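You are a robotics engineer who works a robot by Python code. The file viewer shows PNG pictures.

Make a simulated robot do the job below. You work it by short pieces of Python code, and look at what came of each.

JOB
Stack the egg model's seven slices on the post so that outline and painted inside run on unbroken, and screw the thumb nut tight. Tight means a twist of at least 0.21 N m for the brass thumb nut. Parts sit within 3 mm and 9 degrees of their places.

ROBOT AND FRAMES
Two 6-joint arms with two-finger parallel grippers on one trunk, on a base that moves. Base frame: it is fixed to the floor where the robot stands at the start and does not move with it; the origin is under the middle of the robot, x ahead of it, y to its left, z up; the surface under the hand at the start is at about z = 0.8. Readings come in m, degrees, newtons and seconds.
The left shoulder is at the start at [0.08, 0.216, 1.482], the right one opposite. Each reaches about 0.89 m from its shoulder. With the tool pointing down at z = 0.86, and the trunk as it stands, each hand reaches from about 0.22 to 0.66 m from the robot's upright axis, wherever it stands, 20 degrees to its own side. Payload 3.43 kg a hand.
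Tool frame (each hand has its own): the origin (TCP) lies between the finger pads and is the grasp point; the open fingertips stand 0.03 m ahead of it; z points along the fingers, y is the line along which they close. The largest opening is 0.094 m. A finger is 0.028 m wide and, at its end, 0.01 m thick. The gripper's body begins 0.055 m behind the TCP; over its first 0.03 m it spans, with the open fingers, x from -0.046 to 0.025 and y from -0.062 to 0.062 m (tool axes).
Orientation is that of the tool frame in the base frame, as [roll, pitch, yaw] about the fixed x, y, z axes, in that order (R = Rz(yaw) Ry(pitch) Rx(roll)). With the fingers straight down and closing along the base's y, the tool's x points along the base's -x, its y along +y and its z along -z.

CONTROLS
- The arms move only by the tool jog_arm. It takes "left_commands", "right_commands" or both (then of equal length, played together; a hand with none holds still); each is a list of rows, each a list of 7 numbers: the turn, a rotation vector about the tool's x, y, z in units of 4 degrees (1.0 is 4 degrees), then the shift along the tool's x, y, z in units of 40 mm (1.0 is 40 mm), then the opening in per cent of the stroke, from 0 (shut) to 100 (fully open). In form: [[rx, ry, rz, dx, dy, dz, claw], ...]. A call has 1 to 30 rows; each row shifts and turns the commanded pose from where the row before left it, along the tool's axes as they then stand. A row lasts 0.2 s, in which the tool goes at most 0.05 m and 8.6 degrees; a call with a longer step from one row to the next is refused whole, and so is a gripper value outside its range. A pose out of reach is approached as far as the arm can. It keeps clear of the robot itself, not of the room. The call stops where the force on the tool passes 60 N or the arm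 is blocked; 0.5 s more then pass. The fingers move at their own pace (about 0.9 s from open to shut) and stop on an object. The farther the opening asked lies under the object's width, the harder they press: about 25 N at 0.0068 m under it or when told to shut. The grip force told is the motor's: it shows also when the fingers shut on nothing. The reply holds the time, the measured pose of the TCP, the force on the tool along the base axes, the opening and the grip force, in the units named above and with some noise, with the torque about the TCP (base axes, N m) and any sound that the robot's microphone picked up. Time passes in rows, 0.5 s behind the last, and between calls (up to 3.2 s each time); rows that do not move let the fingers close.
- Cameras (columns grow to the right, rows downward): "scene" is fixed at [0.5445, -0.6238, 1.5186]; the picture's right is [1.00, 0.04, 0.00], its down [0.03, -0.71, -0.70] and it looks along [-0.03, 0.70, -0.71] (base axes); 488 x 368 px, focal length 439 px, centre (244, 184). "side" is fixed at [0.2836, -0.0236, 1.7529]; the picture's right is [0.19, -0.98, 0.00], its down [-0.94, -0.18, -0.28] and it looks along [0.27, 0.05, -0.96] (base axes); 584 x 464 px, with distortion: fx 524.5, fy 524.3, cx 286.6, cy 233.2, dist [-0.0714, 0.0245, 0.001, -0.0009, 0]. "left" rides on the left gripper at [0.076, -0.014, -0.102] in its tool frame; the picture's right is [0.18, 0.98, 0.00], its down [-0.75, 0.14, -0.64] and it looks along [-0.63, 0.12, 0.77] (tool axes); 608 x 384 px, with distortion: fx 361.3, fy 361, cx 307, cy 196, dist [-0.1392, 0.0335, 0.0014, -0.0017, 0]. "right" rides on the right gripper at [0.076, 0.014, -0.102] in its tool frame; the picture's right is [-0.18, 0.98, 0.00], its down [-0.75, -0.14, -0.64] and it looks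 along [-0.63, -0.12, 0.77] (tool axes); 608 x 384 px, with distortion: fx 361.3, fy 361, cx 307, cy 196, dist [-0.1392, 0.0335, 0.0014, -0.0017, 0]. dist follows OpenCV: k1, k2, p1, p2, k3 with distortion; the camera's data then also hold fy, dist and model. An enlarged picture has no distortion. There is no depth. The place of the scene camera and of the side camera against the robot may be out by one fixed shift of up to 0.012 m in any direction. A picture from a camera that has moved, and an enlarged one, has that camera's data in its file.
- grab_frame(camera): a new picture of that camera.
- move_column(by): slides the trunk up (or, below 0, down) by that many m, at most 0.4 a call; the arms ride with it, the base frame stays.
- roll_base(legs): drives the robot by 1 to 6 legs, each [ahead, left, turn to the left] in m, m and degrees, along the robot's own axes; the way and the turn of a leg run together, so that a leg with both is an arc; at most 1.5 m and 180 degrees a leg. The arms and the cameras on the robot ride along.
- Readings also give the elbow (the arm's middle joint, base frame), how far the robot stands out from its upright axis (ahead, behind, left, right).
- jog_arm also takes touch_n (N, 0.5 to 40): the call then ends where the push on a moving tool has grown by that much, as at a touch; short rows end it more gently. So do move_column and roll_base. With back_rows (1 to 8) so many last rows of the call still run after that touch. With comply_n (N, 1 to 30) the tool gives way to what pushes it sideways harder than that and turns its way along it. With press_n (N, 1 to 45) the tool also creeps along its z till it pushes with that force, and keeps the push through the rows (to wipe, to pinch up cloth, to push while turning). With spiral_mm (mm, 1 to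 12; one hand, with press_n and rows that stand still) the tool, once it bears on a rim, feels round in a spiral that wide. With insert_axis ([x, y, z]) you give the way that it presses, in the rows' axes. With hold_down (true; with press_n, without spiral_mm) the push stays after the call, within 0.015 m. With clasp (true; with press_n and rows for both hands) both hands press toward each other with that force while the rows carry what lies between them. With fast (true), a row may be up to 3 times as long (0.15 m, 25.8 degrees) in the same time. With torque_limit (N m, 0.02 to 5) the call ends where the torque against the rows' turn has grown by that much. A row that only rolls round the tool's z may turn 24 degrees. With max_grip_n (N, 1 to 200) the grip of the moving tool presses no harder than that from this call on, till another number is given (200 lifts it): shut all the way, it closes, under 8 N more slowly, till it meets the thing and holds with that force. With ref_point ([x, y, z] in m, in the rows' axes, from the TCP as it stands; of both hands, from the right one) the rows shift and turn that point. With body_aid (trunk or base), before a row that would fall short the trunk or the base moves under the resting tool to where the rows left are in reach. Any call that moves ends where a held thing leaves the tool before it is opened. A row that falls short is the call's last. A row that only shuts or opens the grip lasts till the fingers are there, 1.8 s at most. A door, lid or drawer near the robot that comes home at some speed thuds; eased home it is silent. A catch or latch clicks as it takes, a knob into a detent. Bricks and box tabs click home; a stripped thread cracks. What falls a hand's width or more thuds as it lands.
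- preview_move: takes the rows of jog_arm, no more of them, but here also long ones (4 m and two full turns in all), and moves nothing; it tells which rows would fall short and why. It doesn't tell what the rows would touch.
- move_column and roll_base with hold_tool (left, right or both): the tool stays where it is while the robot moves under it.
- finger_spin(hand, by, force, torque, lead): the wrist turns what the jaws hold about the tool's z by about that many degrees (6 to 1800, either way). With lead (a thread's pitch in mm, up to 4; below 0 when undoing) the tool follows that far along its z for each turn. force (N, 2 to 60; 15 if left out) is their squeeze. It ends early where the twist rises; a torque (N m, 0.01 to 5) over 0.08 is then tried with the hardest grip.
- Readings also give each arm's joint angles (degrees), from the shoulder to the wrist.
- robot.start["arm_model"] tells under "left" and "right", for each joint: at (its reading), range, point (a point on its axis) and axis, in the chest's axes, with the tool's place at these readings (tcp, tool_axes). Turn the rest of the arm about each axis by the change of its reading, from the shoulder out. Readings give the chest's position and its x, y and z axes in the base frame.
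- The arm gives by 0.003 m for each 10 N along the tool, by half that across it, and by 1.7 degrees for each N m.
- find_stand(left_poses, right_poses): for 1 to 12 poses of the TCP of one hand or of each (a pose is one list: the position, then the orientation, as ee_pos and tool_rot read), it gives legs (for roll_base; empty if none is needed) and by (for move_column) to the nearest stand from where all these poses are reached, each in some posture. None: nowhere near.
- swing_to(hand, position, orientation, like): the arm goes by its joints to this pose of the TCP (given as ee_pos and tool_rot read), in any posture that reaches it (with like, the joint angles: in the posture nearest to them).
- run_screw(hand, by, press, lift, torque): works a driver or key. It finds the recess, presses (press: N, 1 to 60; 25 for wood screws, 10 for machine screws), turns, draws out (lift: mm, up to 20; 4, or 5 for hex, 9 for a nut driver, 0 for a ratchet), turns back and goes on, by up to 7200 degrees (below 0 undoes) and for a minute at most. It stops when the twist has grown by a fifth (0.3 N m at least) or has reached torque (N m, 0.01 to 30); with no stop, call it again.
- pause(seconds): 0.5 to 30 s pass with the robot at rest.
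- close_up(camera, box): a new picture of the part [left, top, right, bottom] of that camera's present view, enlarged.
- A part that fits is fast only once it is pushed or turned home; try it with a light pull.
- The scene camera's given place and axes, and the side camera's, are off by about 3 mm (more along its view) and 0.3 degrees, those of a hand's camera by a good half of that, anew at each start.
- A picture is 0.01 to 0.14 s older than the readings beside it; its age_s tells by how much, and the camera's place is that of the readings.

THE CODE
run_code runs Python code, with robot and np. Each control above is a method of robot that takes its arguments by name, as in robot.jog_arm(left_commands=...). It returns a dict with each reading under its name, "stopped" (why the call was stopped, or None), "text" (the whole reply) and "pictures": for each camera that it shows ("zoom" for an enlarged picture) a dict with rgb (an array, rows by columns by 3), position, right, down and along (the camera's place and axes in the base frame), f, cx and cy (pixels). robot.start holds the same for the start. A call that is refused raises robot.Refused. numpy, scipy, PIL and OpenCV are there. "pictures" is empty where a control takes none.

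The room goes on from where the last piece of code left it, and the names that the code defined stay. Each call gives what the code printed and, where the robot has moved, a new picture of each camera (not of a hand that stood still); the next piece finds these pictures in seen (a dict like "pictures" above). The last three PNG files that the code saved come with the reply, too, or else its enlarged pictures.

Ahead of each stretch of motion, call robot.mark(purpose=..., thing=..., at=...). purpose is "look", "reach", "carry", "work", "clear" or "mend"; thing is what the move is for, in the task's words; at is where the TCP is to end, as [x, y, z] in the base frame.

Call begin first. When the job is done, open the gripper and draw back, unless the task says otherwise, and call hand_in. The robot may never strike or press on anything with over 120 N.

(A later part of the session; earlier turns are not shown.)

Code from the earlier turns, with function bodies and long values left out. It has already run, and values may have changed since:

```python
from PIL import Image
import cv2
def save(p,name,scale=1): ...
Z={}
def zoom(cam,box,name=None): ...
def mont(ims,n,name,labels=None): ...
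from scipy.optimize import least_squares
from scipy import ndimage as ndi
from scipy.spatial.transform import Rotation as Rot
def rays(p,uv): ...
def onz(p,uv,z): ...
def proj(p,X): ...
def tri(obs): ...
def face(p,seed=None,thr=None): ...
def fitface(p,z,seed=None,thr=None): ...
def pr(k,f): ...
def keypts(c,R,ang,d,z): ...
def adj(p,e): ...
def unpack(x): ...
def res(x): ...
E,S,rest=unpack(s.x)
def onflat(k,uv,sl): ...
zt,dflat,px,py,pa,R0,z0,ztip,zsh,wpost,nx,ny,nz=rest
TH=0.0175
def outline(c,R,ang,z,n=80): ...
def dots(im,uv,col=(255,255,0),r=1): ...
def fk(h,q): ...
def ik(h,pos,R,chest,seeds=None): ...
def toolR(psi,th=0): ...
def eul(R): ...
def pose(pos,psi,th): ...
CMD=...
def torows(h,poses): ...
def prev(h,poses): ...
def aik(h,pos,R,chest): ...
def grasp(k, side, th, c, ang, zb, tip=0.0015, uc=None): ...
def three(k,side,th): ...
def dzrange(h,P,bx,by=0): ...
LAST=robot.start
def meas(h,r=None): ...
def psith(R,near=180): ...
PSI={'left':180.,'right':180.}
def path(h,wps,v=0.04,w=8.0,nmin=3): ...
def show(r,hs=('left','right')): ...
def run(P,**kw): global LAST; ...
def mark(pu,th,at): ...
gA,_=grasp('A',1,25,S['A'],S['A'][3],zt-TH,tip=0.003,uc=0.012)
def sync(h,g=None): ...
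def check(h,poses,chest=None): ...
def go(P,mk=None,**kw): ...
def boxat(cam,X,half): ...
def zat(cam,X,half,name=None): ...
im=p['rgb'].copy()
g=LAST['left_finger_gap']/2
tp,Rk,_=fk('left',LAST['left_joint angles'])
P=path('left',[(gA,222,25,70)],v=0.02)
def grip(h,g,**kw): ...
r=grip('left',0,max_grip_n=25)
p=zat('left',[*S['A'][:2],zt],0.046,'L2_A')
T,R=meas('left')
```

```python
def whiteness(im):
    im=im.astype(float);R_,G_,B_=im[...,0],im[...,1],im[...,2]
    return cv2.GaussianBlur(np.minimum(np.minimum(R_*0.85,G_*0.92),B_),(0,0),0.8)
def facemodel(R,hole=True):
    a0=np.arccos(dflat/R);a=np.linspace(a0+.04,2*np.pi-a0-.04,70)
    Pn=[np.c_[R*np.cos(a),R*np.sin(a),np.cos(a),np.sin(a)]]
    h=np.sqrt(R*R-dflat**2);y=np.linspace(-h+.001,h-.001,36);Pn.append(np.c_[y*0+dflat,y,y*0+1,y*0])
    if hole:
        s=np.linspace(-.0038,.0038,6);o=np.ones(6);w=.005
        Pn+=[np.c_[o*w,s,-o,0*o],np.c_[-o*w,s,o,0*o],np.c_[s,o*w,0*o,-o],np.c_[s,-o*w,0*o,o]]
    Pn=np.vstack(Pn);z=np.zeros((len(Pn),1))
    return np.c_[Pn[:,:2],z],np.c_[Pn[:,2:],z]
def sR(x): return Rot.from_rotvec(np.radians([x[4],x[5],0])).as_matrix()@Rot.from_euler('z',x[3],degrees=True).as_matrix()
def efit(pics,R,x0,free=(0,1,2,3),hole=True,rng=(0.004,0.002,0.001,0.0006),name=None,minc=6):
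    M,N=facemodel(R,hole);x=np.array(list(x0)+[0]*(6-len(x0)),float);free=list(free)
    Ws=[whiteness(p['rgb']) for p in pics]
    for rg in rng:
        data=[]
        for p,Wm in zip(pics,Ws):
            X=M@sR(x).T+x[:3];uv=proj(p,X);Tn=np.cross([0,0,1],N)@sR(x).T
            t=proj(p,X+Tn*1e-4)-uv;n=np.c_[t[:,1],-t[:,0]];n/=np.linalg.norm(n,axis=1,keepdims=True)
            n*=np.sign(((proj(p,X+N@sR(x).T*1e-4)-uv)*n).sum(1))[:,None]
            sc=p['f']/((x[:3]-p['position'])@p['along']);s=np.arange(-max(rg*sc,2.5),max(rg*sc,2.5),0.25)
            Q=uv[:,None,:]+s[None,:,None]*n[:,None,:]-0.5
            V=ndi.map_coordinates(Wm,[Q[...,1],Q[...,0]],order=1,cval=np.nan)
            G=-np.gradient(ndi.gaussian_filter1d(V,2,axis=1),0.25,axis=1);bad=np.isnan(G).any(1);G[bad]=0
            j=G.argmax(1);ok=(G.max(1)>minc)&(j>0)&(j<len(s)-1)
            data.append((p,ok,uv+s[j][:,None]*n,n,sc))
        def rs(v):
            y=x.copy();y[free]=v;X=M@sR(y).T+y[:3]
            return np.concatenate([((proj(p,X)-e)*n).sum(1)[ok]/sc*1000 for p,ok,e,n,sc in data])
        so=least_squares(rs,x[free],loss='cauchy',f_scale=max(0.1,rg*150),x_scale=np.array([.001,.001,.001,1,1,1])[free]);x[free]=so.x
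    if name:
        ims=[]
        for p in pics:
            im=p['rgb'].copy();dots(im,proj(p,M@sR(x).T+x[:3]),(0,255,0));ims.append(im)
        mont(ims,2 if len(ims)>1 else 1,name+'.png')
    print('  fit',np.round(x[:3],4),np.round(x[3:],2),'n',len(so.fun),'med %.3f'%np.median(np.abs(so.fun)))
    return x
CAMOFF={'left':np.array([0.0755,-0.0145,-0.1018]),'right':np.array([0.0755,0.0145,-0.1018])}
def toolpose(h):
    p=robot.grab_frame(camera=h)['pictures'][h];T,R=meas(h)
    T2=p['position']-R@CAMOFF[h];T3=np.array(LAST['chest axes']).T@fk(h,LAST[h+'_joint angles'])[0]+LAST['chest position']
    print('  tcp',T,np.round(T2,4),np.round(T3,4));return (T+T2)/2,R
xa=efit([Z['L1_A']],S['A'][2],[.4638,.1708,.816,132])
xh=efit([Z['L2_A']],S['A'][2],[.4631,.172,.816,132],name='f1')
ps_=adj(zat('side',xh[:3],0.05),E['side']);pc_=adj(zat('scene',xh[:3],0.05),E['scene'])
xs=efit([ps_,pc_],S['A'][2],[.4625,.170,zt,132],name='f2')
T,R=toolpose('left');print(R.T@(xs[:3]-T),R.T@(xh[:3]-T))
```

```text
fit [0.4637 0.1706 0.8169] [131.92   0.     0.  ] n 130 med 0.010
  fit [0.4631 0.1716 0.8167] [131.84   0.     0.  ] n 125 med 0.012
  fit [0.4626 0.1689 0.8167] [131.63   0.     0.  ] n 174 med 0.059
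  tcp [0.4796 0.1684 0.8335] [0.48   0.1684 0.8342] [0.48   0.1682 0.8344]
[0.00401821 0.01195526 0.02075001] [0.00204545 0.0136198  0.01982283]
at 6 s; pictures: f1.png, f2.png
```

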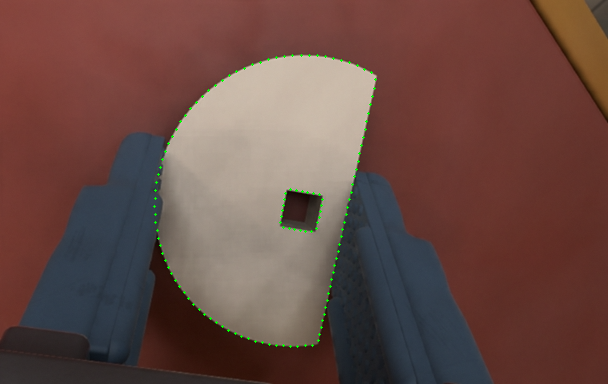

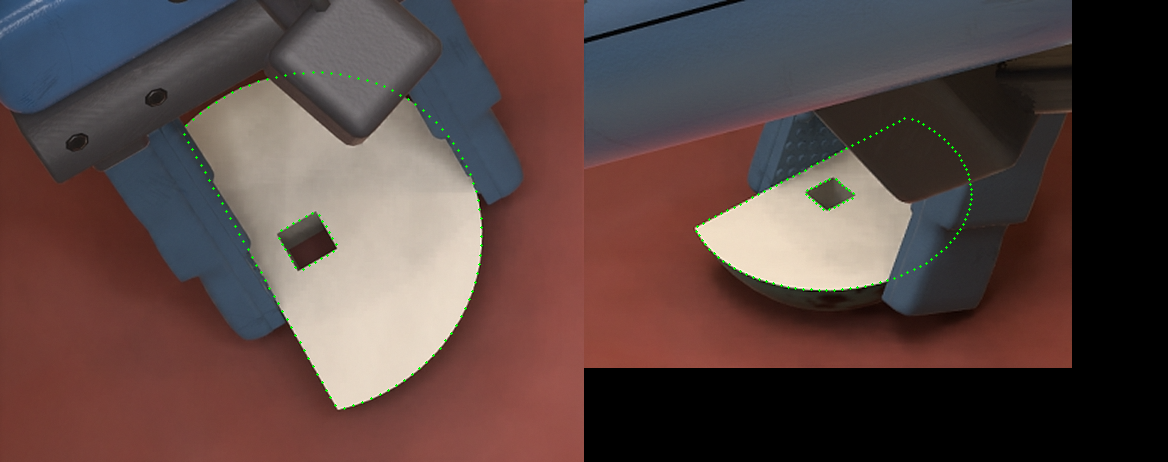

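```python
HOLD={}
HOLD['A']=dict(h='left',o=np.array([0.0035,0.0129,0.0205]),psi=pa+90.2,th=24.9,ref=Z['L2_A'],xh=xh)
def over(k,ztop,c=None):
    H=HOLD[k];c=(px,py) if c is None else c
    return np.r_[c[0],c[1],ztop]-toolR(H['psi'],H['th'])@H['o']
tgt=over('A',ztip+0.007+TH);print(tgt)
P=path('left',[(gA+[0.003,0,0.04],222,25,0),([0.555,0.125,0.985],255,25,0),([0.584,0.06,tgt[2]+0.012],270,25,0),(tgt,HOLD['A']['psi'],24.9,0)],v=0.035)
def clear_post(P,k):
    for p,R,g in P:
        c=p+R@HOLD[k]['o'];print('(%.0f,%.0f)'%(1000*(np.hypot(c[0]-px,c[1]-py)),1000*(c[2]-TH-ztip)),end=' ')
    print()
clear_post(P,'A')
r=go({'left':P},('carry','egg slice 1 (lowest)'))
def lookover(k,n='o'):
    H=HOLD[k];h=H['h'];T,R=toolpose(h);c=T+R@H['o']
    ph=zat(h,c,0.046,None);Z['held_'+k]=ph
    q=H['ref'];B=lambda p:np.c_[p['right'],p['down'],p['along']]
    c2=ph['position']+B(ph)@np.linalg.solve(B(q),H['xh'][:3]-q['position']);print('  no slip would be',np.round(c2,4),'model',np.round(c,4))
    xh=efit([ph],S[k][2],[*c2,pa],free=range(6))
    ps_=adj(zat('side',c,0.05),E['side']);pc_=adj(zat('scene',c,0.05),E['scene'])
    xs=efit([ps_,pc_],S[k][2],[*c,pa],name='f2')
    print('  off post mm',np.round((xs[:2]-[px,py])*1000,2),'gap mm',round((xs[2]-TH-ztip)*1000,1),'yaw',round(xs[3]-pa,2))
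    pz=zat(h,xh[:3],0.013,'hole')
    return xh,xs
xh,xs=lookover('A')
```

```text
[0.58835771 0.01268007 1.02382905]
(203,-168) (202,-142) (192,-111) (176,-88) (159,-69) (141,-51) (121,-30) (97,-7) (70,13) (38,18) (12,12) (0,7) 
left rows 12 min j6 -104.3 j7 39 110 reach margin 0.039
every row is in reach
t 7.2 stopped: stopped in row 5 (left hand): the held thing left the tool; the commanded pose is now the measured one chest [0.0005, -0.0001, 1.4812]
left [0.517  0.1524 0.9345] psi/th [236.1  24.9] err mm [-71.4 139.7 -89.3] rot err [ -0.    -0.   -37.55] F [0.3, 0.0, 0.2] T [0.03, -0.02, 0.03] gap 0.0204 grip 0.0 [1.1, 21.3, 0.0, 68.9, 20.9, -104.1, 57.7]
{"left joints allow a turn about the tool's z of": [230.0, -110.0], 'stopped in row 5 (left hand)': 'the held thing left the tool; the commanded pose is now the measured one'}
  tcp [0.517  0.1524 0.9345] [0.5166 0.1543 0.936 ] [0.5157 0.153  0.9352]
  no slip would be [0.4991 0.1527 0.9186] model [0.4995 0.1507 0.9181]
  fit [0.5394 0.1393 1.0785] [115.35 -62.26 -48.37] n 2 med 0.000
  fit [ 0.5792 -0.315   1.2834] [373.89   0.     0.  ] n 1 med 0.003
  off post mm [   2.95 -315.1 ] gap mm 283.7 yaw 190.45
Traceback (most recent call last):
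  File "code17", line 26, in <module>
    xh,xs=lookover('A')
          ~~~~~~~~^^^^^
  File "code17", line 24, in lookover
    pz=zat(h,xh[:3],0.013,'hole')
  File "code14", line 7, in zat
    def zat(cam,X,half,name=None): return zoom(cam,boxat(cam,X,half),name)
                                          ~~~~^^^^^^^^^^^^^^^^^^^^^^^^^^^^
  File "code1", line 11, in zoom
    r=robot.close_up(camera=cam,box=box)
Refused: 1576 is not a number from 0 to 608
at 7 s; pictures: scene, left, side, f2.png
```

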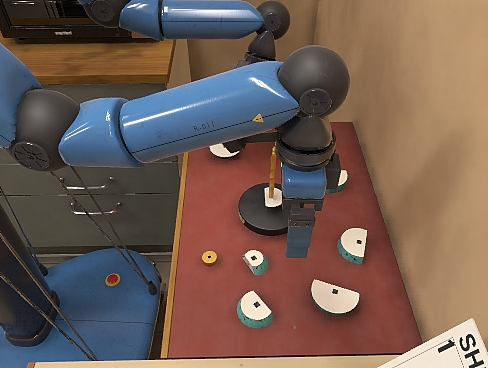

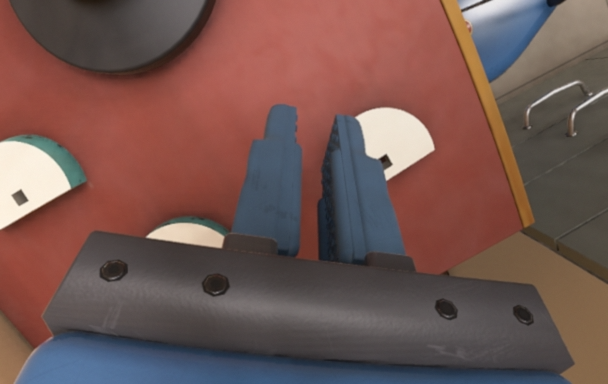

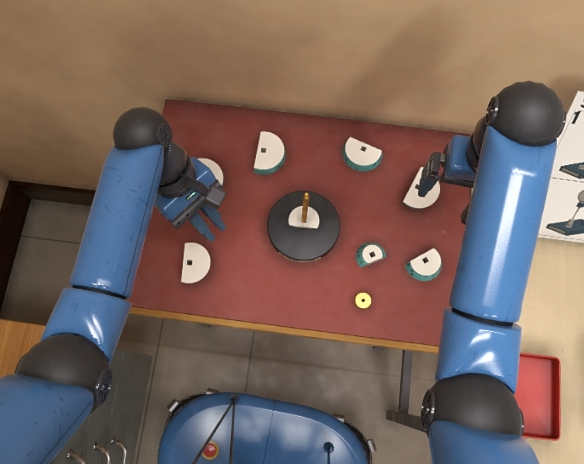

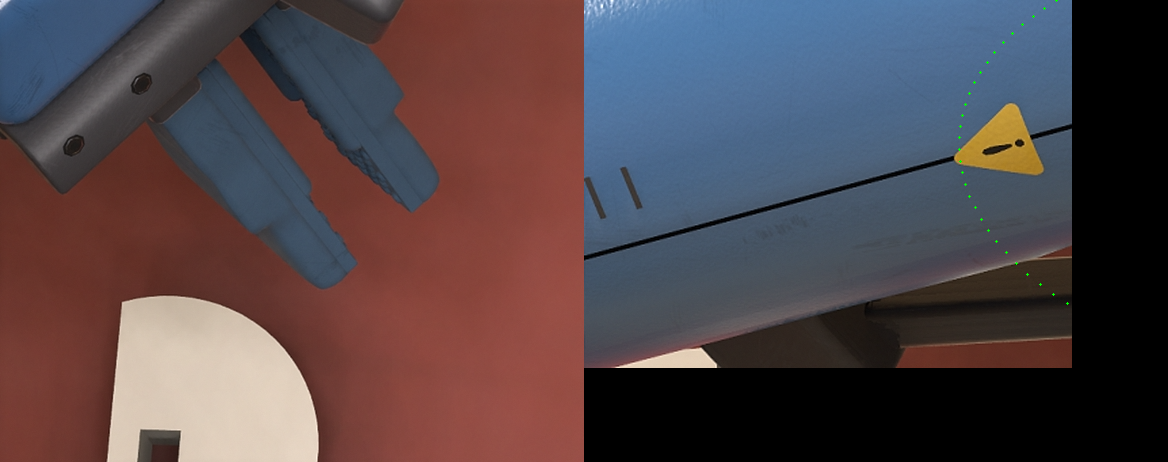

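```python
sync('left',LAST['left_finger_gap']/0.094*100)
print(LAST['text'])
x1=efit([Z['L1_A']],S['A'][2],[.4637,.1706,.8169,132],free=range(6),rng=(.001,.0006))
x2=efit([Z['L2_A']],S['A'][2],[.4631,.1716,.8167,132],free=range(6),rng=(.001,.0006))
x3=efit([ps_,pc_],S['A'][2],[.4626,.1689,.8167,131.6],free=range(6),rng=(.001,.0006))
x4=efit([adj(Z['side_A'],E['side']),adj(Z['scene_A'],E['scene'])],S['A'][2],[.4626,.1689,.8167,131.6],free=range(6),rng=(.001,.0006))
a=adj(zat('side',[.464,.19,zt],0.05),E['side']);b=adj(zat('scene',[.464,.19,zt],0.05),E['scene'])
f=fitface(a,zt);pr('A',f)
xA=efit([a,b],S['A'][2],[*f['hole'],zt,f['ang']],name='f1')
T,R=meas('left')
zat('left',T+R@[0,0,0.012],0.028,'fing');zat('side',T+R@[0,0,0.005],0.035,'fing2')
```

```text
time_s: 7.2
left_ee_pos: [0.517, 0.1524, 0.9345]
left_tool_rot: [-180.0, -24.9, -123.9]
left_contact_force: [0.3, 0.0, 0.2]
left_wrist_torque: [0.03, -0.02, 0.03]
left_finger_gap: 0.0204
left_grasp_force: 0.0
left_joint angles: [1.1, 21.3, 0.0, 68.9, 20.9, -104.1, 57.7]
left_elbow: [0.2452, 0.2208, 1.1568]
right_ee_pos: [0.6005, -0.2197, 1.0554]
right_tool_rot: [-180.0, -0.1, -180.0]
right_contact_force: [-1.0, 0.4, -0.1]
right_wrist_torque: [0.01, 0.03, 0.01]
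right_finger_gap: 0.094
right_grasp_force: 0.0
right_joint angles: [0.5, 29.5, 0.0, 81.1, 0.0, -110.6, -0.5]
right_elbow: [0.2936, -0.2192, 1.1837]
left joints allow a turn about the tool's z of: [230.0, -110.0]
trunk travel left (down, up): [-0.813, 0.027]
robot x, y, heading: [-0.0013, -0.0032, 0.2]
stands out: [0.647, 0.332, 0.304, 0.305]
chest position: [0.0005, -0.0001, 1.4812]
chest axes: [[1.0, 0.0, -0.0006], [0.0, 1.0, 0.0001], [0.0006, -0.0001, 1.0]]
stopped in row 5 (left hand): the held thing left the tool; the commanded pose is now the measured one
  fit [0.4638 0.1706 0.817 ] [132.06  -0.36   0.55] n 130 med 0.008
  fit [0.463  0.1716 0.8166] [131.69  -0.42  -0.96] n 125 med 0.058
  fit [0.4626 0.1689 0.8168] [131.58   0.24  -0.17] n 174 med 0.053
  fit [0.4628 0.1689 0.8167] [131.77   0.46  -0.05] n 235 med 0.082
A hole [0.4663 0.1917] side 9.92 c-h [ 0.01 -0.1 ] R 37.95 ang 98.7 d 12.10 rms 0.04 [10.1 10.2] 8.5
  fit [0.4664 0.1917 0.8166] [98.37  0.    0.  ] n 198 med 0.072
at 7 s; pictures: f1.png, fing.png, fing2.png
```

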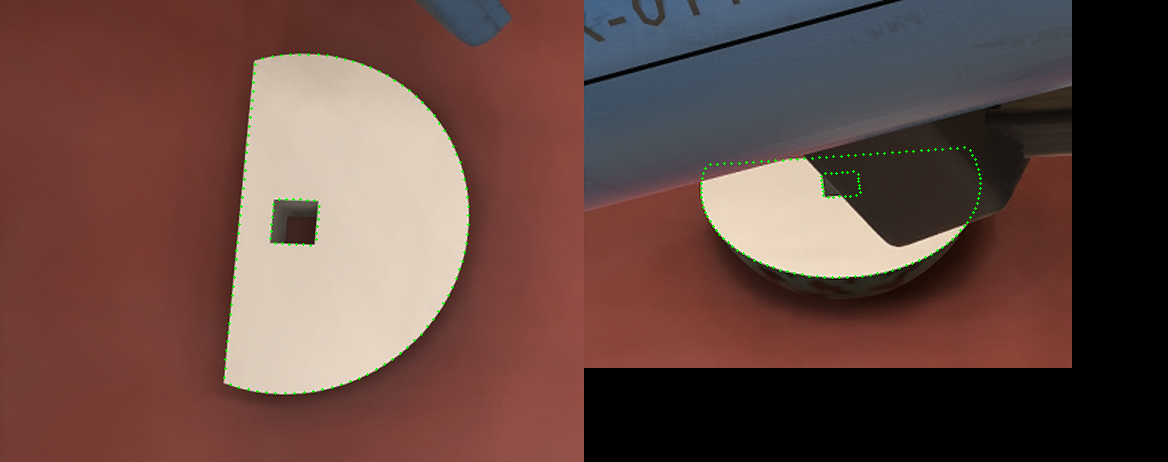

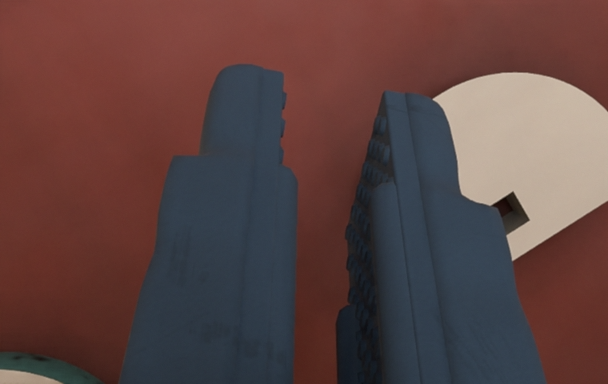

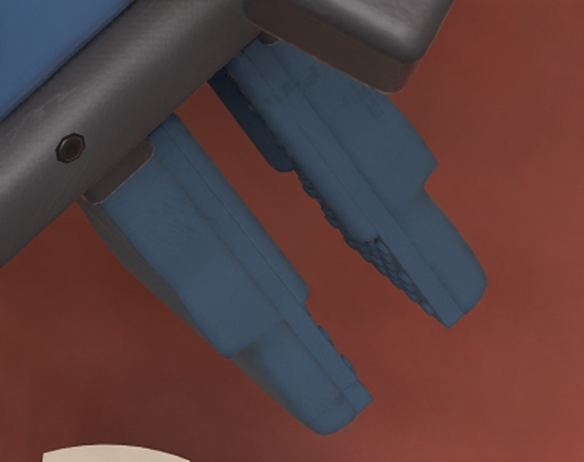

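```python
S['A']=np.array([xA[0],xA[1],S['A'][2],98.6]);zt=0.8168
gA,Rg=grasp('A',1,28,S['A'],S['A'][3],zt-TH,tip=0.003,uc=0.007)
print(gA,Rg.T@(np.r_[S['A'][:2],zt]-gA))
P=path('left',[([0.497,0.168,0.895],213,25,55),(gA+[0.001,0,0.022],188.6,28,74)],v=0.025,w=7.5)
r=go({'left':P},('mend','egg slice 1 (lowest)'))
p=zat('left',[*S['A'][:2],zt],0.046,'L3_A')
x=efit([p],S['A'][2],[*S['A'][:2],zt,98.6]);T,R=toolpose('left')
```

```text
[0.47523873 0.17989276 0.83536103] [-0.00253324  0.01297711  0.01967472]
left rows 8 min j6 -103.8 j7 54 11 reach margin 0.022
every row is in reach
t 9.5 stopped: None chest [-0.0002, 0.0001, 1.4812]
left [0.4756 0.1797 0.8579] psi/th [188.4  27.9] err mm [-0.6 -0.2  0.5] rot err [-0.25 -0.14 -0.16] F [-0.2, 0.3, -0.8] T [0.02, 0.0, 0.01] gap 0.0681 grip 0.1 [-2.4, 28.0, 0.0, 42.8, 5.4, -98.2, 10.3]
{"left joints allow a turn about the tool's z of": [180.0, -160.0]}
  fit [0.4668 0.194  0.8174] [98.51  0.    0.  ] n 130 med 0.007
  tcp [0.4756 0.1797 0.8579] [0.4749 0.1811 0.8591] [0.4749 0.18   0.8583]
at 9 s; pictures: scene, left, side, L3_A.png
```

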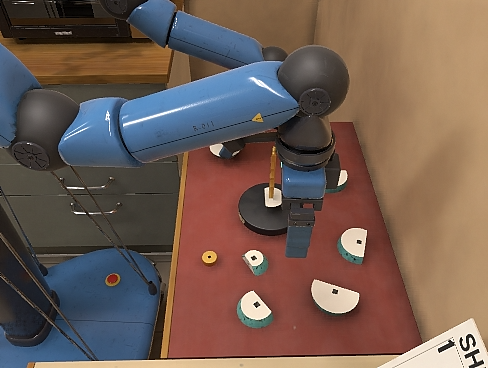

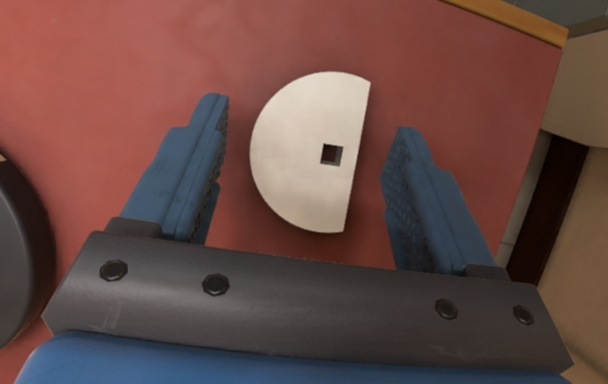

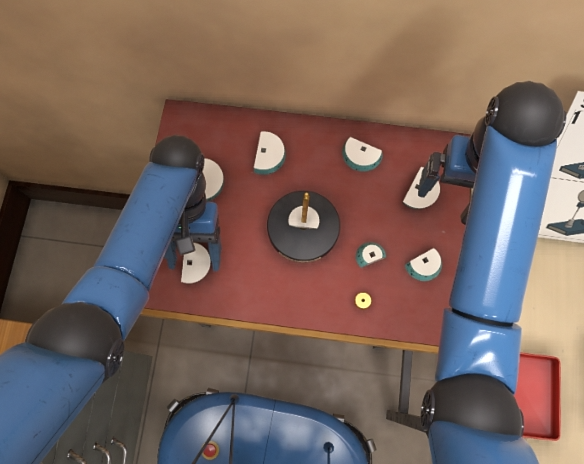

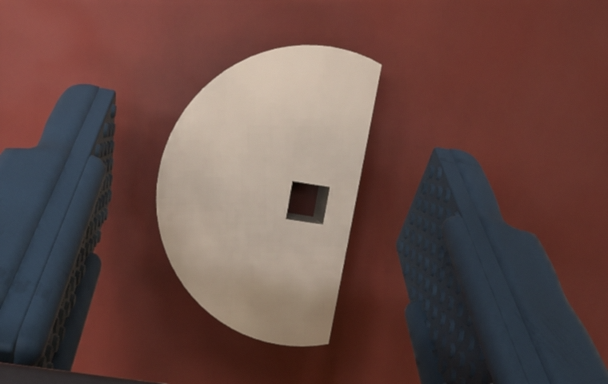

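```python
g2=gA+[0.0008,0.0008,-0.001]
r=go({'left':path('left',[(g2,188.7,28,64)],v=0.015)},('mend','egg slice 1 (lowest)'))
assert r['stopped'] is None and abs(r['left_contact_force'][2])<3
r=grip('left',0,max_grip_n=7)
def incam(p,x):
    B=np.c_[p['right'],p['down'],p['along']];return np.linalg.solve(B,x[:3]-p['position'])
def slicepose(k,h,c,ang,tag):
    p=zat(h,c,S[k][2]+0.008);Z[tag]=p
    x=efit([p],S[k][2],[*c,ang]);x=efit([p],S[k][2],x,free=range(6),rng=(.0015,.0008,.0006));print('  in cam mm',np.round(incam(p,x)*1000,2))
    a=adj(zat('side',c,0.05),E['side']);b=adj(zat('scene',c,0.05),E['scene'])
    y=efit([a,b],S[k][2],[*c,ang]);y6=efit([a,b],S[k][2],y,free=range(6),rng=(.0015,.0008,.0006))
    mont([p['rgb'],a['rgb'],b['rgb']],3,tag+'.png')
    return x,y
xh0,xs0=slicepose('A','left',[*S['A'][:2],zt],98.6,'A_g');T0,R0_=toolpose('left')
r=go({'left':path('left',[(g2+[0,0,0.005],188.7,28,0)],v=0.003)},('carry','egg slice 1 (lowest)'))
xh1,xs1=slicepose('A','left',[*S['A'][:2],zt+0.004],98.6,'A_l');toolpose('left')
```

```text
left rows 3 min j6 -95.8 j7 10 10 reach margin 0.006
every row is in reach
t 10.7 stopped: None chest [-0.0002, -0.0, 1.4812]
left [0.475  0.1814 0.8357] psi/th [188.6  28. ] err mm [-1.   0.7  1.3] rot err [-0.35 -0.05 -0.11] F [-0.9, -0.6, -0.1] T [0.01, 0.0, 0.0] gap 0.06 grip 0.2 [-2.3, 32.4, 0.0, 30.2, 5.3, -90.1, 9.5]
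{"left joints allow a turn about the tool's z of": [180.0, -160.0]}
t 12.1 stopped: None chest [0.0003, -0.0, 1.4812]
left [0.4754 0.1813 0.8359] psi/th [188.6  28. ] err mm [-0.6  0.6  1.5] rot err [-0.35 -0.05 -0.11] F [0.1, -0.2, 0.8] T [0.01, 0.0, 0.0] gap 0.0494 grip 7.2 [-2.3, 32.4, 0.0, 30.4, 5.3, -90.3, 9.5]
{'left_mean force': [-0.22, -0.24, -0.05], 'right_mean force': [-0.11, 0.0, -0.11], "left joints allow a turn about the tool's z of": [180.0, -160.0]}
  fit [0.4683 0.1944 0.8184] [98.48  0.    0.  ] n 124 med 0.010
  fit [0.4682 0.1945 0.8183] [98.34 -0.99 -0.67] n 124 med 0.018
  in cam mm [ 13.44 -13.6  145.99]
  fit [0.4668 0.1928 0.817 ] [98.4  0.   0. ] n 121 med 0.045
  fit [0.4668 0.1928 0.8171] [98.48  0.17  0.23] n 122 med 0.049
  tcp [0.4754 0.1813 0.8359] [0.4757 0.1811 0.8368] [0.4755 0.1807 0.836 ]
left rows 4 min j6 -91.5 j7 10 10 reach margin 0.007
every row is in reach
t 13.2 stopped: None chest [0.0002, -0.0, 1.4812]
left [0.4753 0.181  0.8413] psi/th [188.4  27.9] err mm [-0.7  0.3  1.9] rot err [-0.25 -0.14 -0.26] F [0.4, 0.5, -0.3] T [-0.01, 0.01, 0.02] gap 0.0494 grip 6.9 [-2.3, 31.0, 0.0, 34.0, 5.3, -92.4, 9.7]
{"left joints allow a turn about the tool's z of": [180.0, -160.0]}
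  fit [0.469  0.1955 0.8213] [98.45  0.    0.  ] n 123 med 0.007
  fit [0.4689 0.1956 0.8213] [98.31 -0.97 -0.61] n 123 med 0.014
  in cam mm [ 13.39 -13.58 145.98]
  fit [0.4667 0.1926 0.8224] [98.4  0.   0. ] n 106 med 0.050
  fit [0.4667 0.1926 0.8226] [98.59  0.54  0.37] n 105 med 0.045
  tcp [0.4753 0.181  0.8413] [0.4763 0.1827 0.8398] [0.4753 0.1808 0.8408]
at 13 s; pictures: scene, left, side, A_g.png, A_l.png
```

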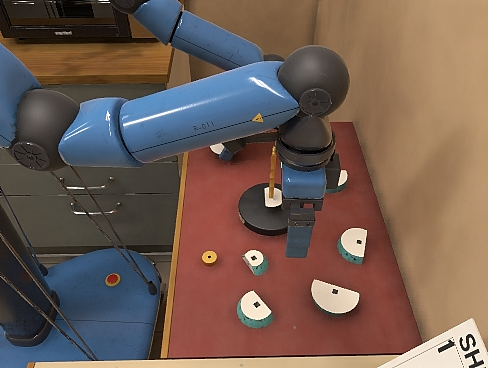

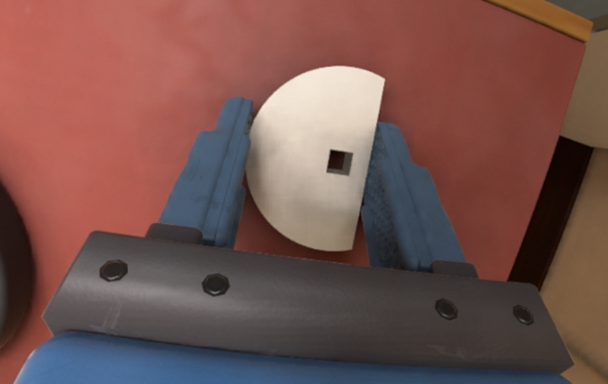

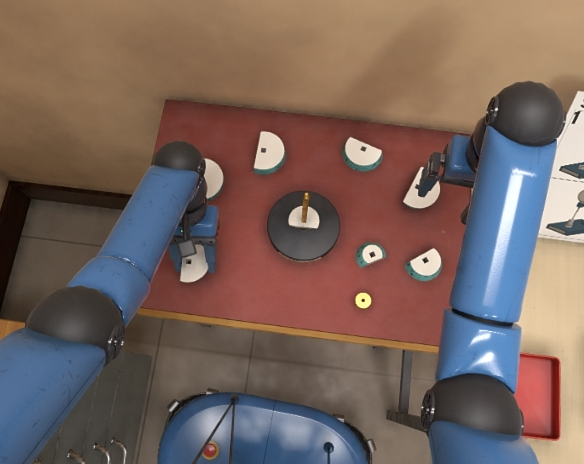

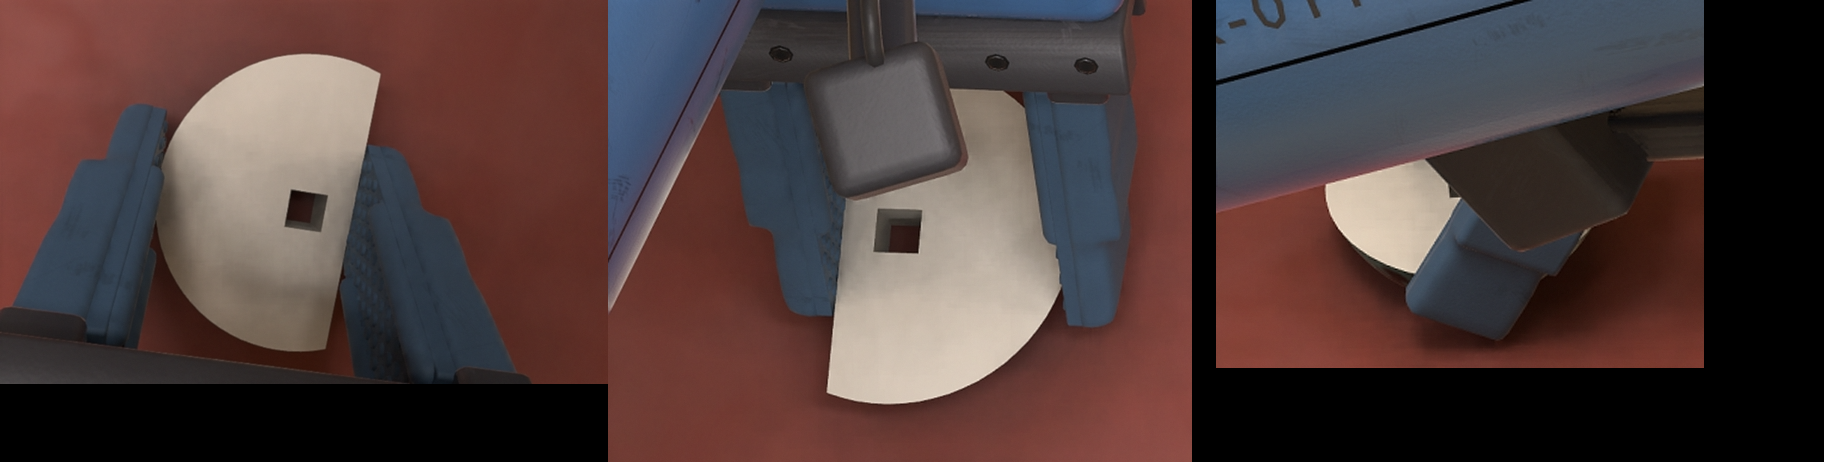

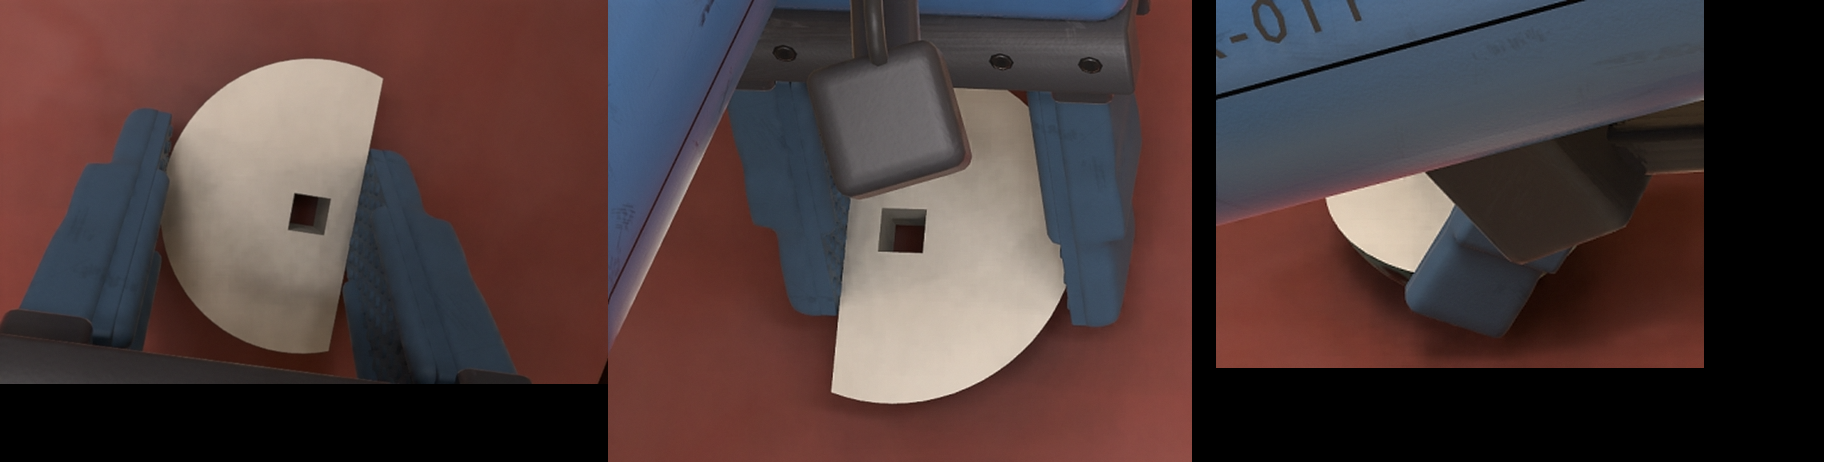

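```python
def toolpose(h):
    T,R=meas(h);T3=np.array(LAST['chest axes']).T@fk(h,LAST[h+'_joint angles'])[0]+LAST['chest position']
    print('  tcp',T,np.round(T3,4));return (T+T3)/2,R
r=robot.pause(seconds=1.5);LAST=r;show(r,['left'])
xh2,xs2=slicepose('A','left',[.4675,.194,0.822],98.6,'A_l2');T,R=toolpose('left')
d=np.linalg.norm(incam(Z['A_l2'],xh2)-incam(Z['A_l'],xh1));print('creep mm',d*1000);assert d<0.0002
def sethold(k,h,xs,xh,tag,T,R,near):
    psi,th=psith(R,PSI[h]);psi=psi+pa-xs[3];psi=(psi-near+180)%360-180+near
    HOLD[k]=dict(h=h,o=R.T@(xs[:3]-T),psi=psi,th=th,ref=Z[tag],xh=xh);print('hold',np.round(HOLD[k]['o']*1000,1),psi,th)
sethold('A','left',xs2,xh2,'A_l2',T,R,273)
tgt=over('A',ztip+0.007+TH);H=HOLD['A']
P=path('left',[(g2+[0.008,-0.002,0.045],193,28,0),([0.555,0.125,0.985],245,28,0),([0.584,0.06,tgt[2]+0.012],266,28,0),(tgt,H['psi'],H['th'],0)],v=0.022,w=6)
clear_post(P,'A')
r=go({'left':P},('carry','egg slice 1 (lowest)'))
assert r['stopped'] is None
def lookover(k):
    H=HOLD[k];h=H['h'];T,R=toolpose(h);c=T+R@H['o']
    ph=zat(h,c,S[k][2]+0.008,None);Z['held_'+k]=ph
    q=H['ref'];c2=ph['position']+np.c_[ph['right'],ph['down'],ph['along']]@incam(q,H['xh'])
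    xh=efit([ph],S[k][2],[*c2,pa]);xh=efit([ph],S[k][2],xh,free=range(6),rng=(.0015,.0008,.0006));print('  slip mm',np.round((xh[:3]-c2)*1000,2))
    a=adj(zat('side',c,0.05),E['side']);b=adj(zat('scene',c,0.05),E['scene'])
    xs=efit([a,b],S[k][2],[*c,pa],name='f2')
    print('  model',np.round(c,4),'off post mm',np.round((xs[:2]-[px,py])*1000,2),'gap mm',round((xs[2]-TH-ztip)*1000,1),'yaw',round(xs[3]-pa,2))
    pz=zat(h,xh[:3]-[0,0,0.01],0.013);Z['hole']=pz;im=pz['rgb'].copy()
    an=np.linspace(0,6.28,24);dz=xs[2]-ztip
    dots(im,proj(pz,xh[:3]+np.c_[.002*np.cos(an),.002*np.sin(an),0*an-dz]),(0,255,0));Image.fromarray(im).save('hole.png')
    return xh,xs
xh,xs=lookover('A')
```

```text
t 14.7 stopped: None chest [0.0002, -0.0, 1.4812]
left [0.4749 0.181  0.841 ] psi/th [188.5  28. ] err mm [-1.1  0.3  1.6] rot err [-0.17 -0.03 -0.21] F [-0.5, 0.4, -0.7] T [0.0, -0.03, 0.04] gap 0.0494 grip 6.5 [-2.3, 31.0, 0.0, 33.9, 5.3, -92.4, 9.7]
{'left_mean force': [0.07, 0.07, -0.37], 'right_mean force': [-0.23, -0.14, -0.11]}
  fit [0.4685 0.1955 0.8211] [98.47  0.    0.  ] n 123 med 0.006
  fit [0.4684 0.1956 0.821 ] [98.35 -1.01 -0.55] n 123 med 0.019
  in cam mm [ 13.41 -13.59 146.02]
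  fit [0.4664 0.1926 0.8222] [98.35  0.    0.  ] n 106 med 0.047
  fit [0.4664 0.1926 0.8224] [98.48  0.39  0.14] n 106 med 0.044
  tcp [0.4749 0.181  0.841 ] [0.4747 0.1808 0.8405]
creep mm 0.044973972523186294
hold [-2.9 12.9 19.5] 273.5858840705092 27.999999999999996
(220,-170) (218,-153) (213,-132) (206,-113) (197,-100) (188,-89) (179,-79) (169,-70) (159,-61) (148,-51) (136,-40) (122,-26) (107,-10) (89,4) (70,16) (48,19) (25,16) (8,11) (0,7) 
left rows 19 min j6 -108.3 j7 11 110 reach margin 0.015
every row is in reach
t 18.9 stopped: None chest [0.0002, -0.0002, 1.4812]
left [0.5879 0.0083 1.026 ] psi/th [273.5  28.1] err mm [-0.8  0.9  0.7] rot err [-0.11  0.08 -0.13] F [-0.3, -0.1, -1.8] T [0.02, 0.05, 0.01] gap 0.0494 grip 6.9 [-12.4, 26.7, 0.0, 75.8, 27.0, -93.8, 109.8]
{"left joints allow a turn about the tool's z of": [280.0, -60.0]}
  tcp [0.5879 0.0083 1.026 ] [0.5873 0.0088 1.026 ]
  fit [0.5736 0.0018 1.0077] [183.12   0.     0.  ] n 104 med 0.009
  fit [0.5736 0.0018 1.0077] [183.05   0.13  -0.75] n 104 med 0.041
  slip mm [ 0.05  0.06 -0.17]
  fit [0.5765 0.0006 1.0078] [183.5   0.    0. ] n 81 med 0.042
  model [0.5751 0.0012 1.0075] off post mm [0.29 0.56] gap mm 8.1 yaw 0.05
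at 19 s; pictures: scene, left, side, A_l2.png, f2.png, hole.png
```

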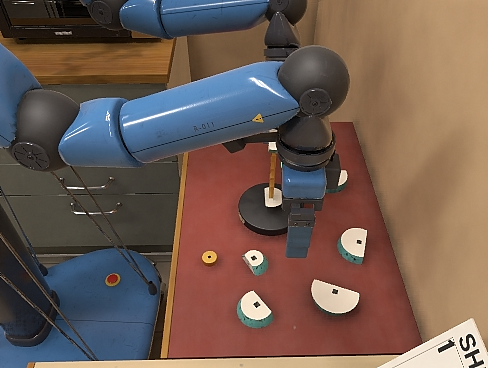

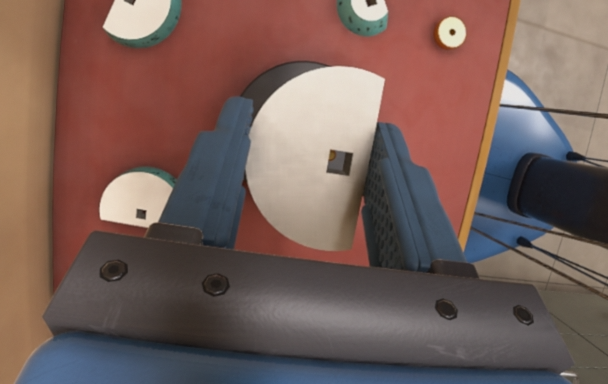

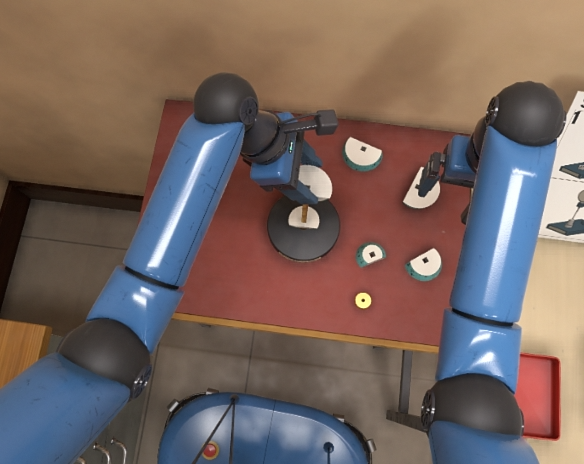

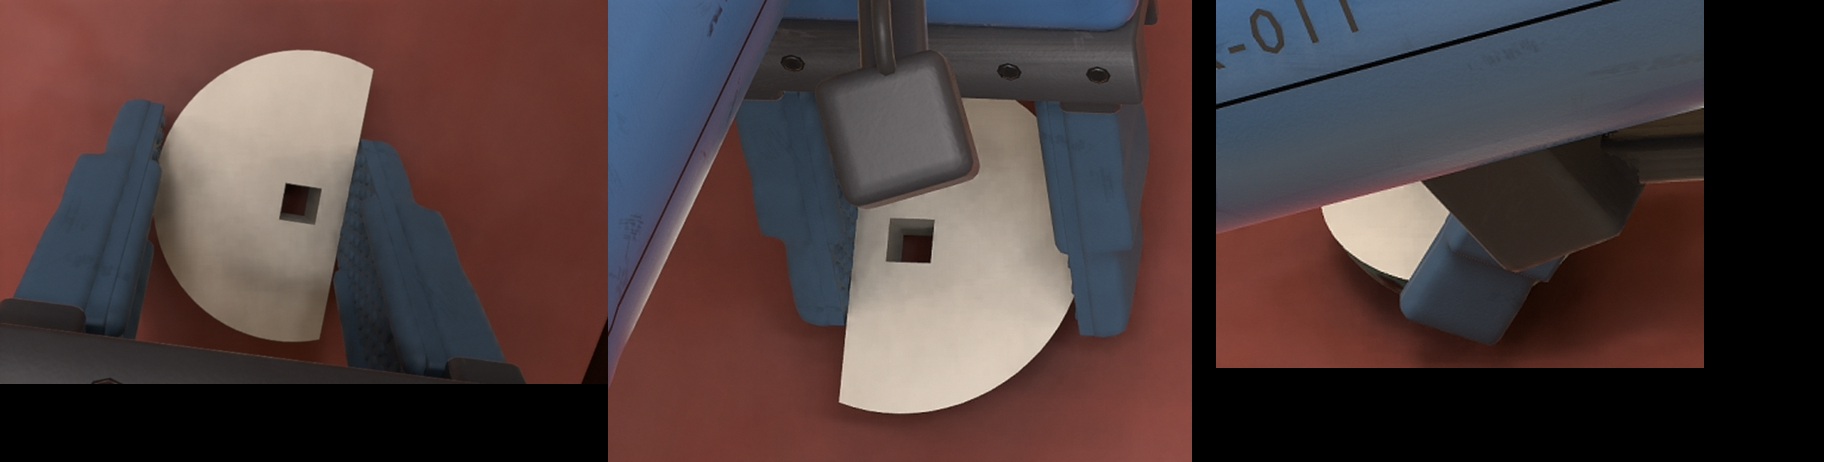

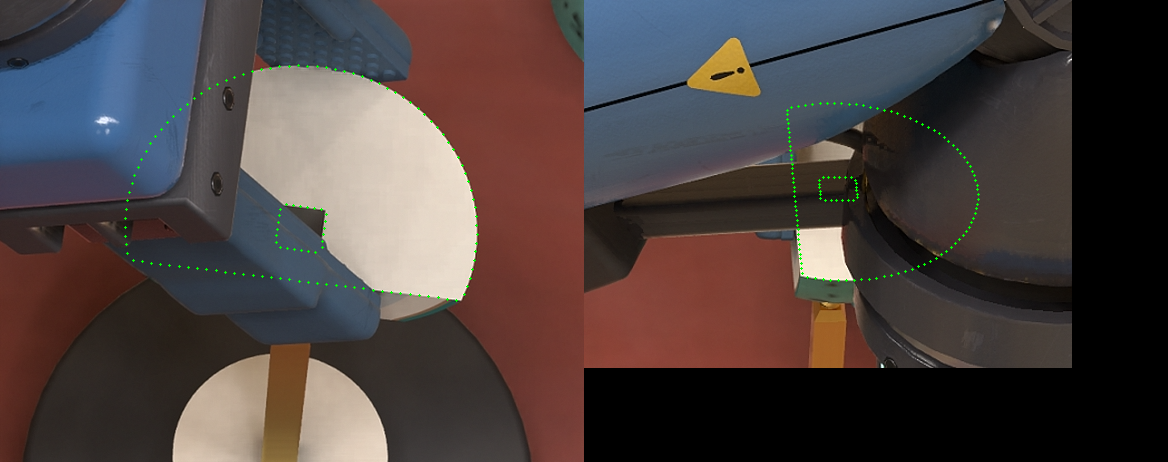

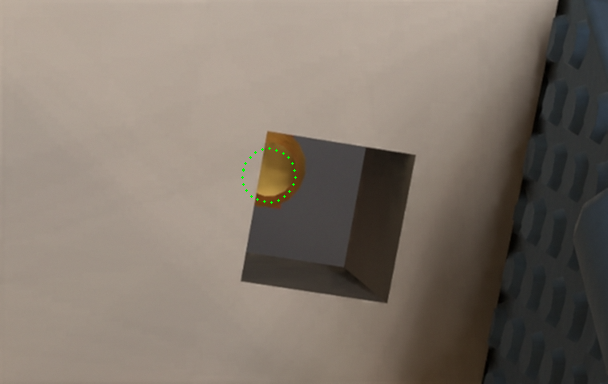

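```python
def rel(h,d,**kw):
    p,R,g=CMD[h];psi,th=psith(R,PSI[h]);return path(h,[(p+np.array(x),psi,th,g) for x in d],**kw)
c0=np.array([-0.0002,-0.00055,0])
P=rel('left',[c0+[0,0,-0.008],c0+[0,0,-0.06]],v=0.01)
r=go({'left':P},('carry','egg slice 1 (lowest)'),touch_n=3.5)
if r['stopped']: sync('left')
xh,xs=lookover('A')
```

```text
left rows 8 min j6 -92.8 j7 110 105 reach margin 0.069
every row is in reach
t 22.0 stopped: stopped in row 8 (left hand): the force on the tool changed by as much as was asked; the commanded pose now lies on the row's line, as far along as the tool got chest [-0.0, -0.0001, 1.4812]
left [0.5884 0.0081 0.973 ] psi/th [273.4  28.1] err mm [-0.1  1.2  7.7] rot err [-0.1  -0.01 -0.19] F [-0.3, 0.7, -1.5] T [0.01, 0.0, -0.03] gap 0.0494 grip 6.9 [-12.5, 26.6, 0.0, 66.5, 27.1, -85.4, 105.5]
{"left joints allow a turn about the tool's z of": [270.0, -60.0], 'stopped in row 8 (left hand)': "the force on the tool changed by as much as was asked; the commanded pose now lies on the row's line, as far along as the tool got"}
  tcp [0.5884 0.0081 0.973 ] [0.5874 0.0076 0.9734]
  fit [0.576  0.0014 0.954 ] [183.11   0.     0.  ] n 98 med 0.040
  fit [0.5759 0.0015 0.9541] [183.36  -0.55  -0.27] n 97 med 0.014
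  slip mm [0.07 0.23 0.11]
  fit [ 0.5767 -0.0003  0.9554] [183.29   0.     0.  ] n 111 med 0.050
  model [0.5754 0.0005 0.9547] off post mm [ 0.42 -0.4 ] gap mm -44.3 yaw -0.16
at 22 s; pictures: scene, left, side, f2.png, hole.png
```

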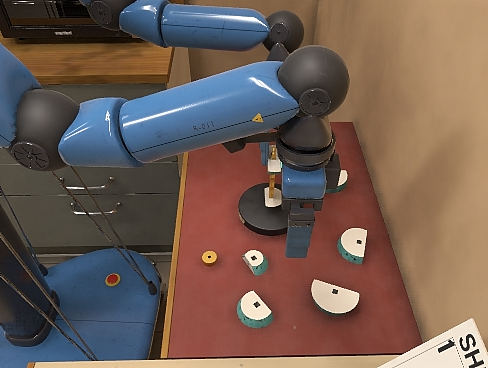

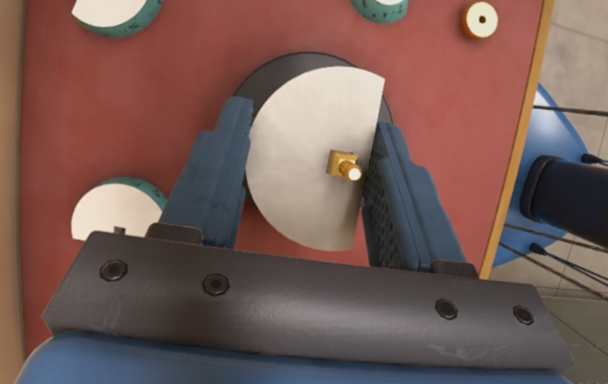

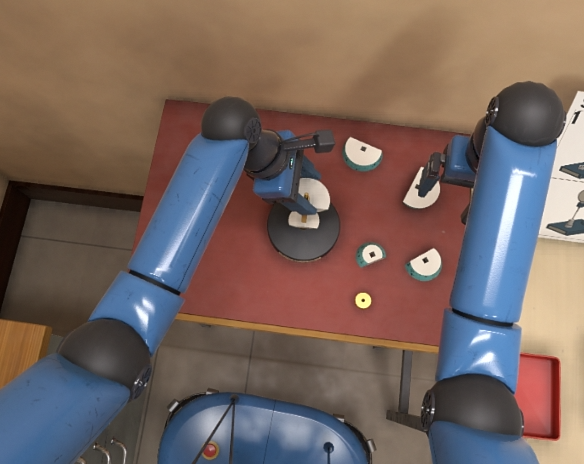

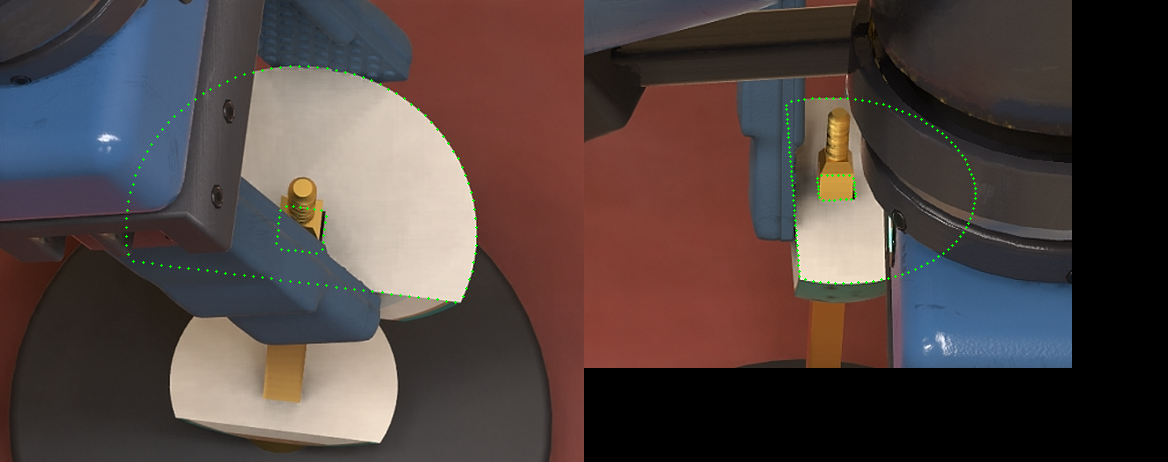

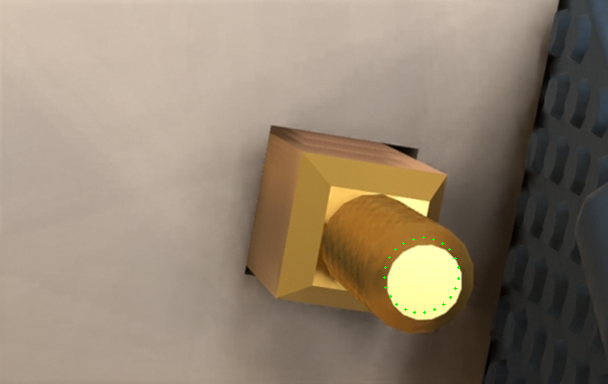

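```python
CMD['left'][1]=toolR(HOLD['A']['psi'],HOLD['A']['th']);CMD['left'][0]=np.array([0.5885,0.0069,0.973])
P=rel('left',[[-0.0003,0.0004,-0.01],[-0.0006,0.0008,-0.0915]],v=0.012)
r=go({'left':P},('carry','egg slice 1 (lowest)'),touch_n=5)
def aftertouch(h,P,start):
    if LAST['stopped']:
        z=toolpose(h)[0][2];X=np.array([start]+[p for p,_,_ in P])[::-1]
        CMD[h][0]=np.array([np.interp(z,X[:,2],X[:,0]),np.interp(z,X[:,2],X[:,1]),z])
aftertouch('left',P,[0.5885,0.0069,0.973])
xh,xs=lookover('A');print('above seat mm',(xs[2]-TH-z0)*1000)
```

```text
left rows 10 min j6 -84.4 j7 105 96 reach margin 0.020
every row is in reach
t 26.5 stopped: stopped in row 10 (left hand): the force on the tool changed by as much as was asked; the commanded pose now lies on the row's line, as far along as the tool got chest [-0.0002, -0.0001, 1.4812]
left [0.5877 0.0084 0.882 ] psi/th [273.4  28.2] err mm [-0.2  0.7  0.5] rot err [-0.2  -0.01 -0.19] F [0.1, -0.2, 0.9] T [0.01, 0.01, -0.02] gap 0.0494 grip 6.6 [-12.4, 31.6, 0.0, 41.1, 29.5, -67.4, 95.5]
{"left joints allow a turn about the tool's z of": [260.0, -70.0], 'stopped in row 10 (left hand)': "the force on the tool changed by as much as was asked; the commanded pose now lies on the row's line, as far along as the tool got"}
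  tcp [0.5877 0.0084 0.882 ] [0.5868 0.0086 0.8818]
  tcp [0.5877 0.0084 0.882 ] [0.5868 0.0086 0.8818]
  fit [0.5746 0.0025 0.8642] [183.32   0.     0.  ] n 89 med 0.007
  fit [0.5746 0.0025 0.8643] [183.3    0.05  -0.44] n 89 med 0.008
  slip mm [0.06 0.14 0.12]
  fit [0.5758 0.0001 0.8636] [183.24   0.     0.  ] n 112 med 0.043
  model [0.5747 0.0011 0.8634] off post mm [-0.41 -0.01] gap mm -136.2 yaw -0.21
above seat mm -0.4103329177294057
at 27 s; pictures: scene, left, side, f2.png, hole.png
```

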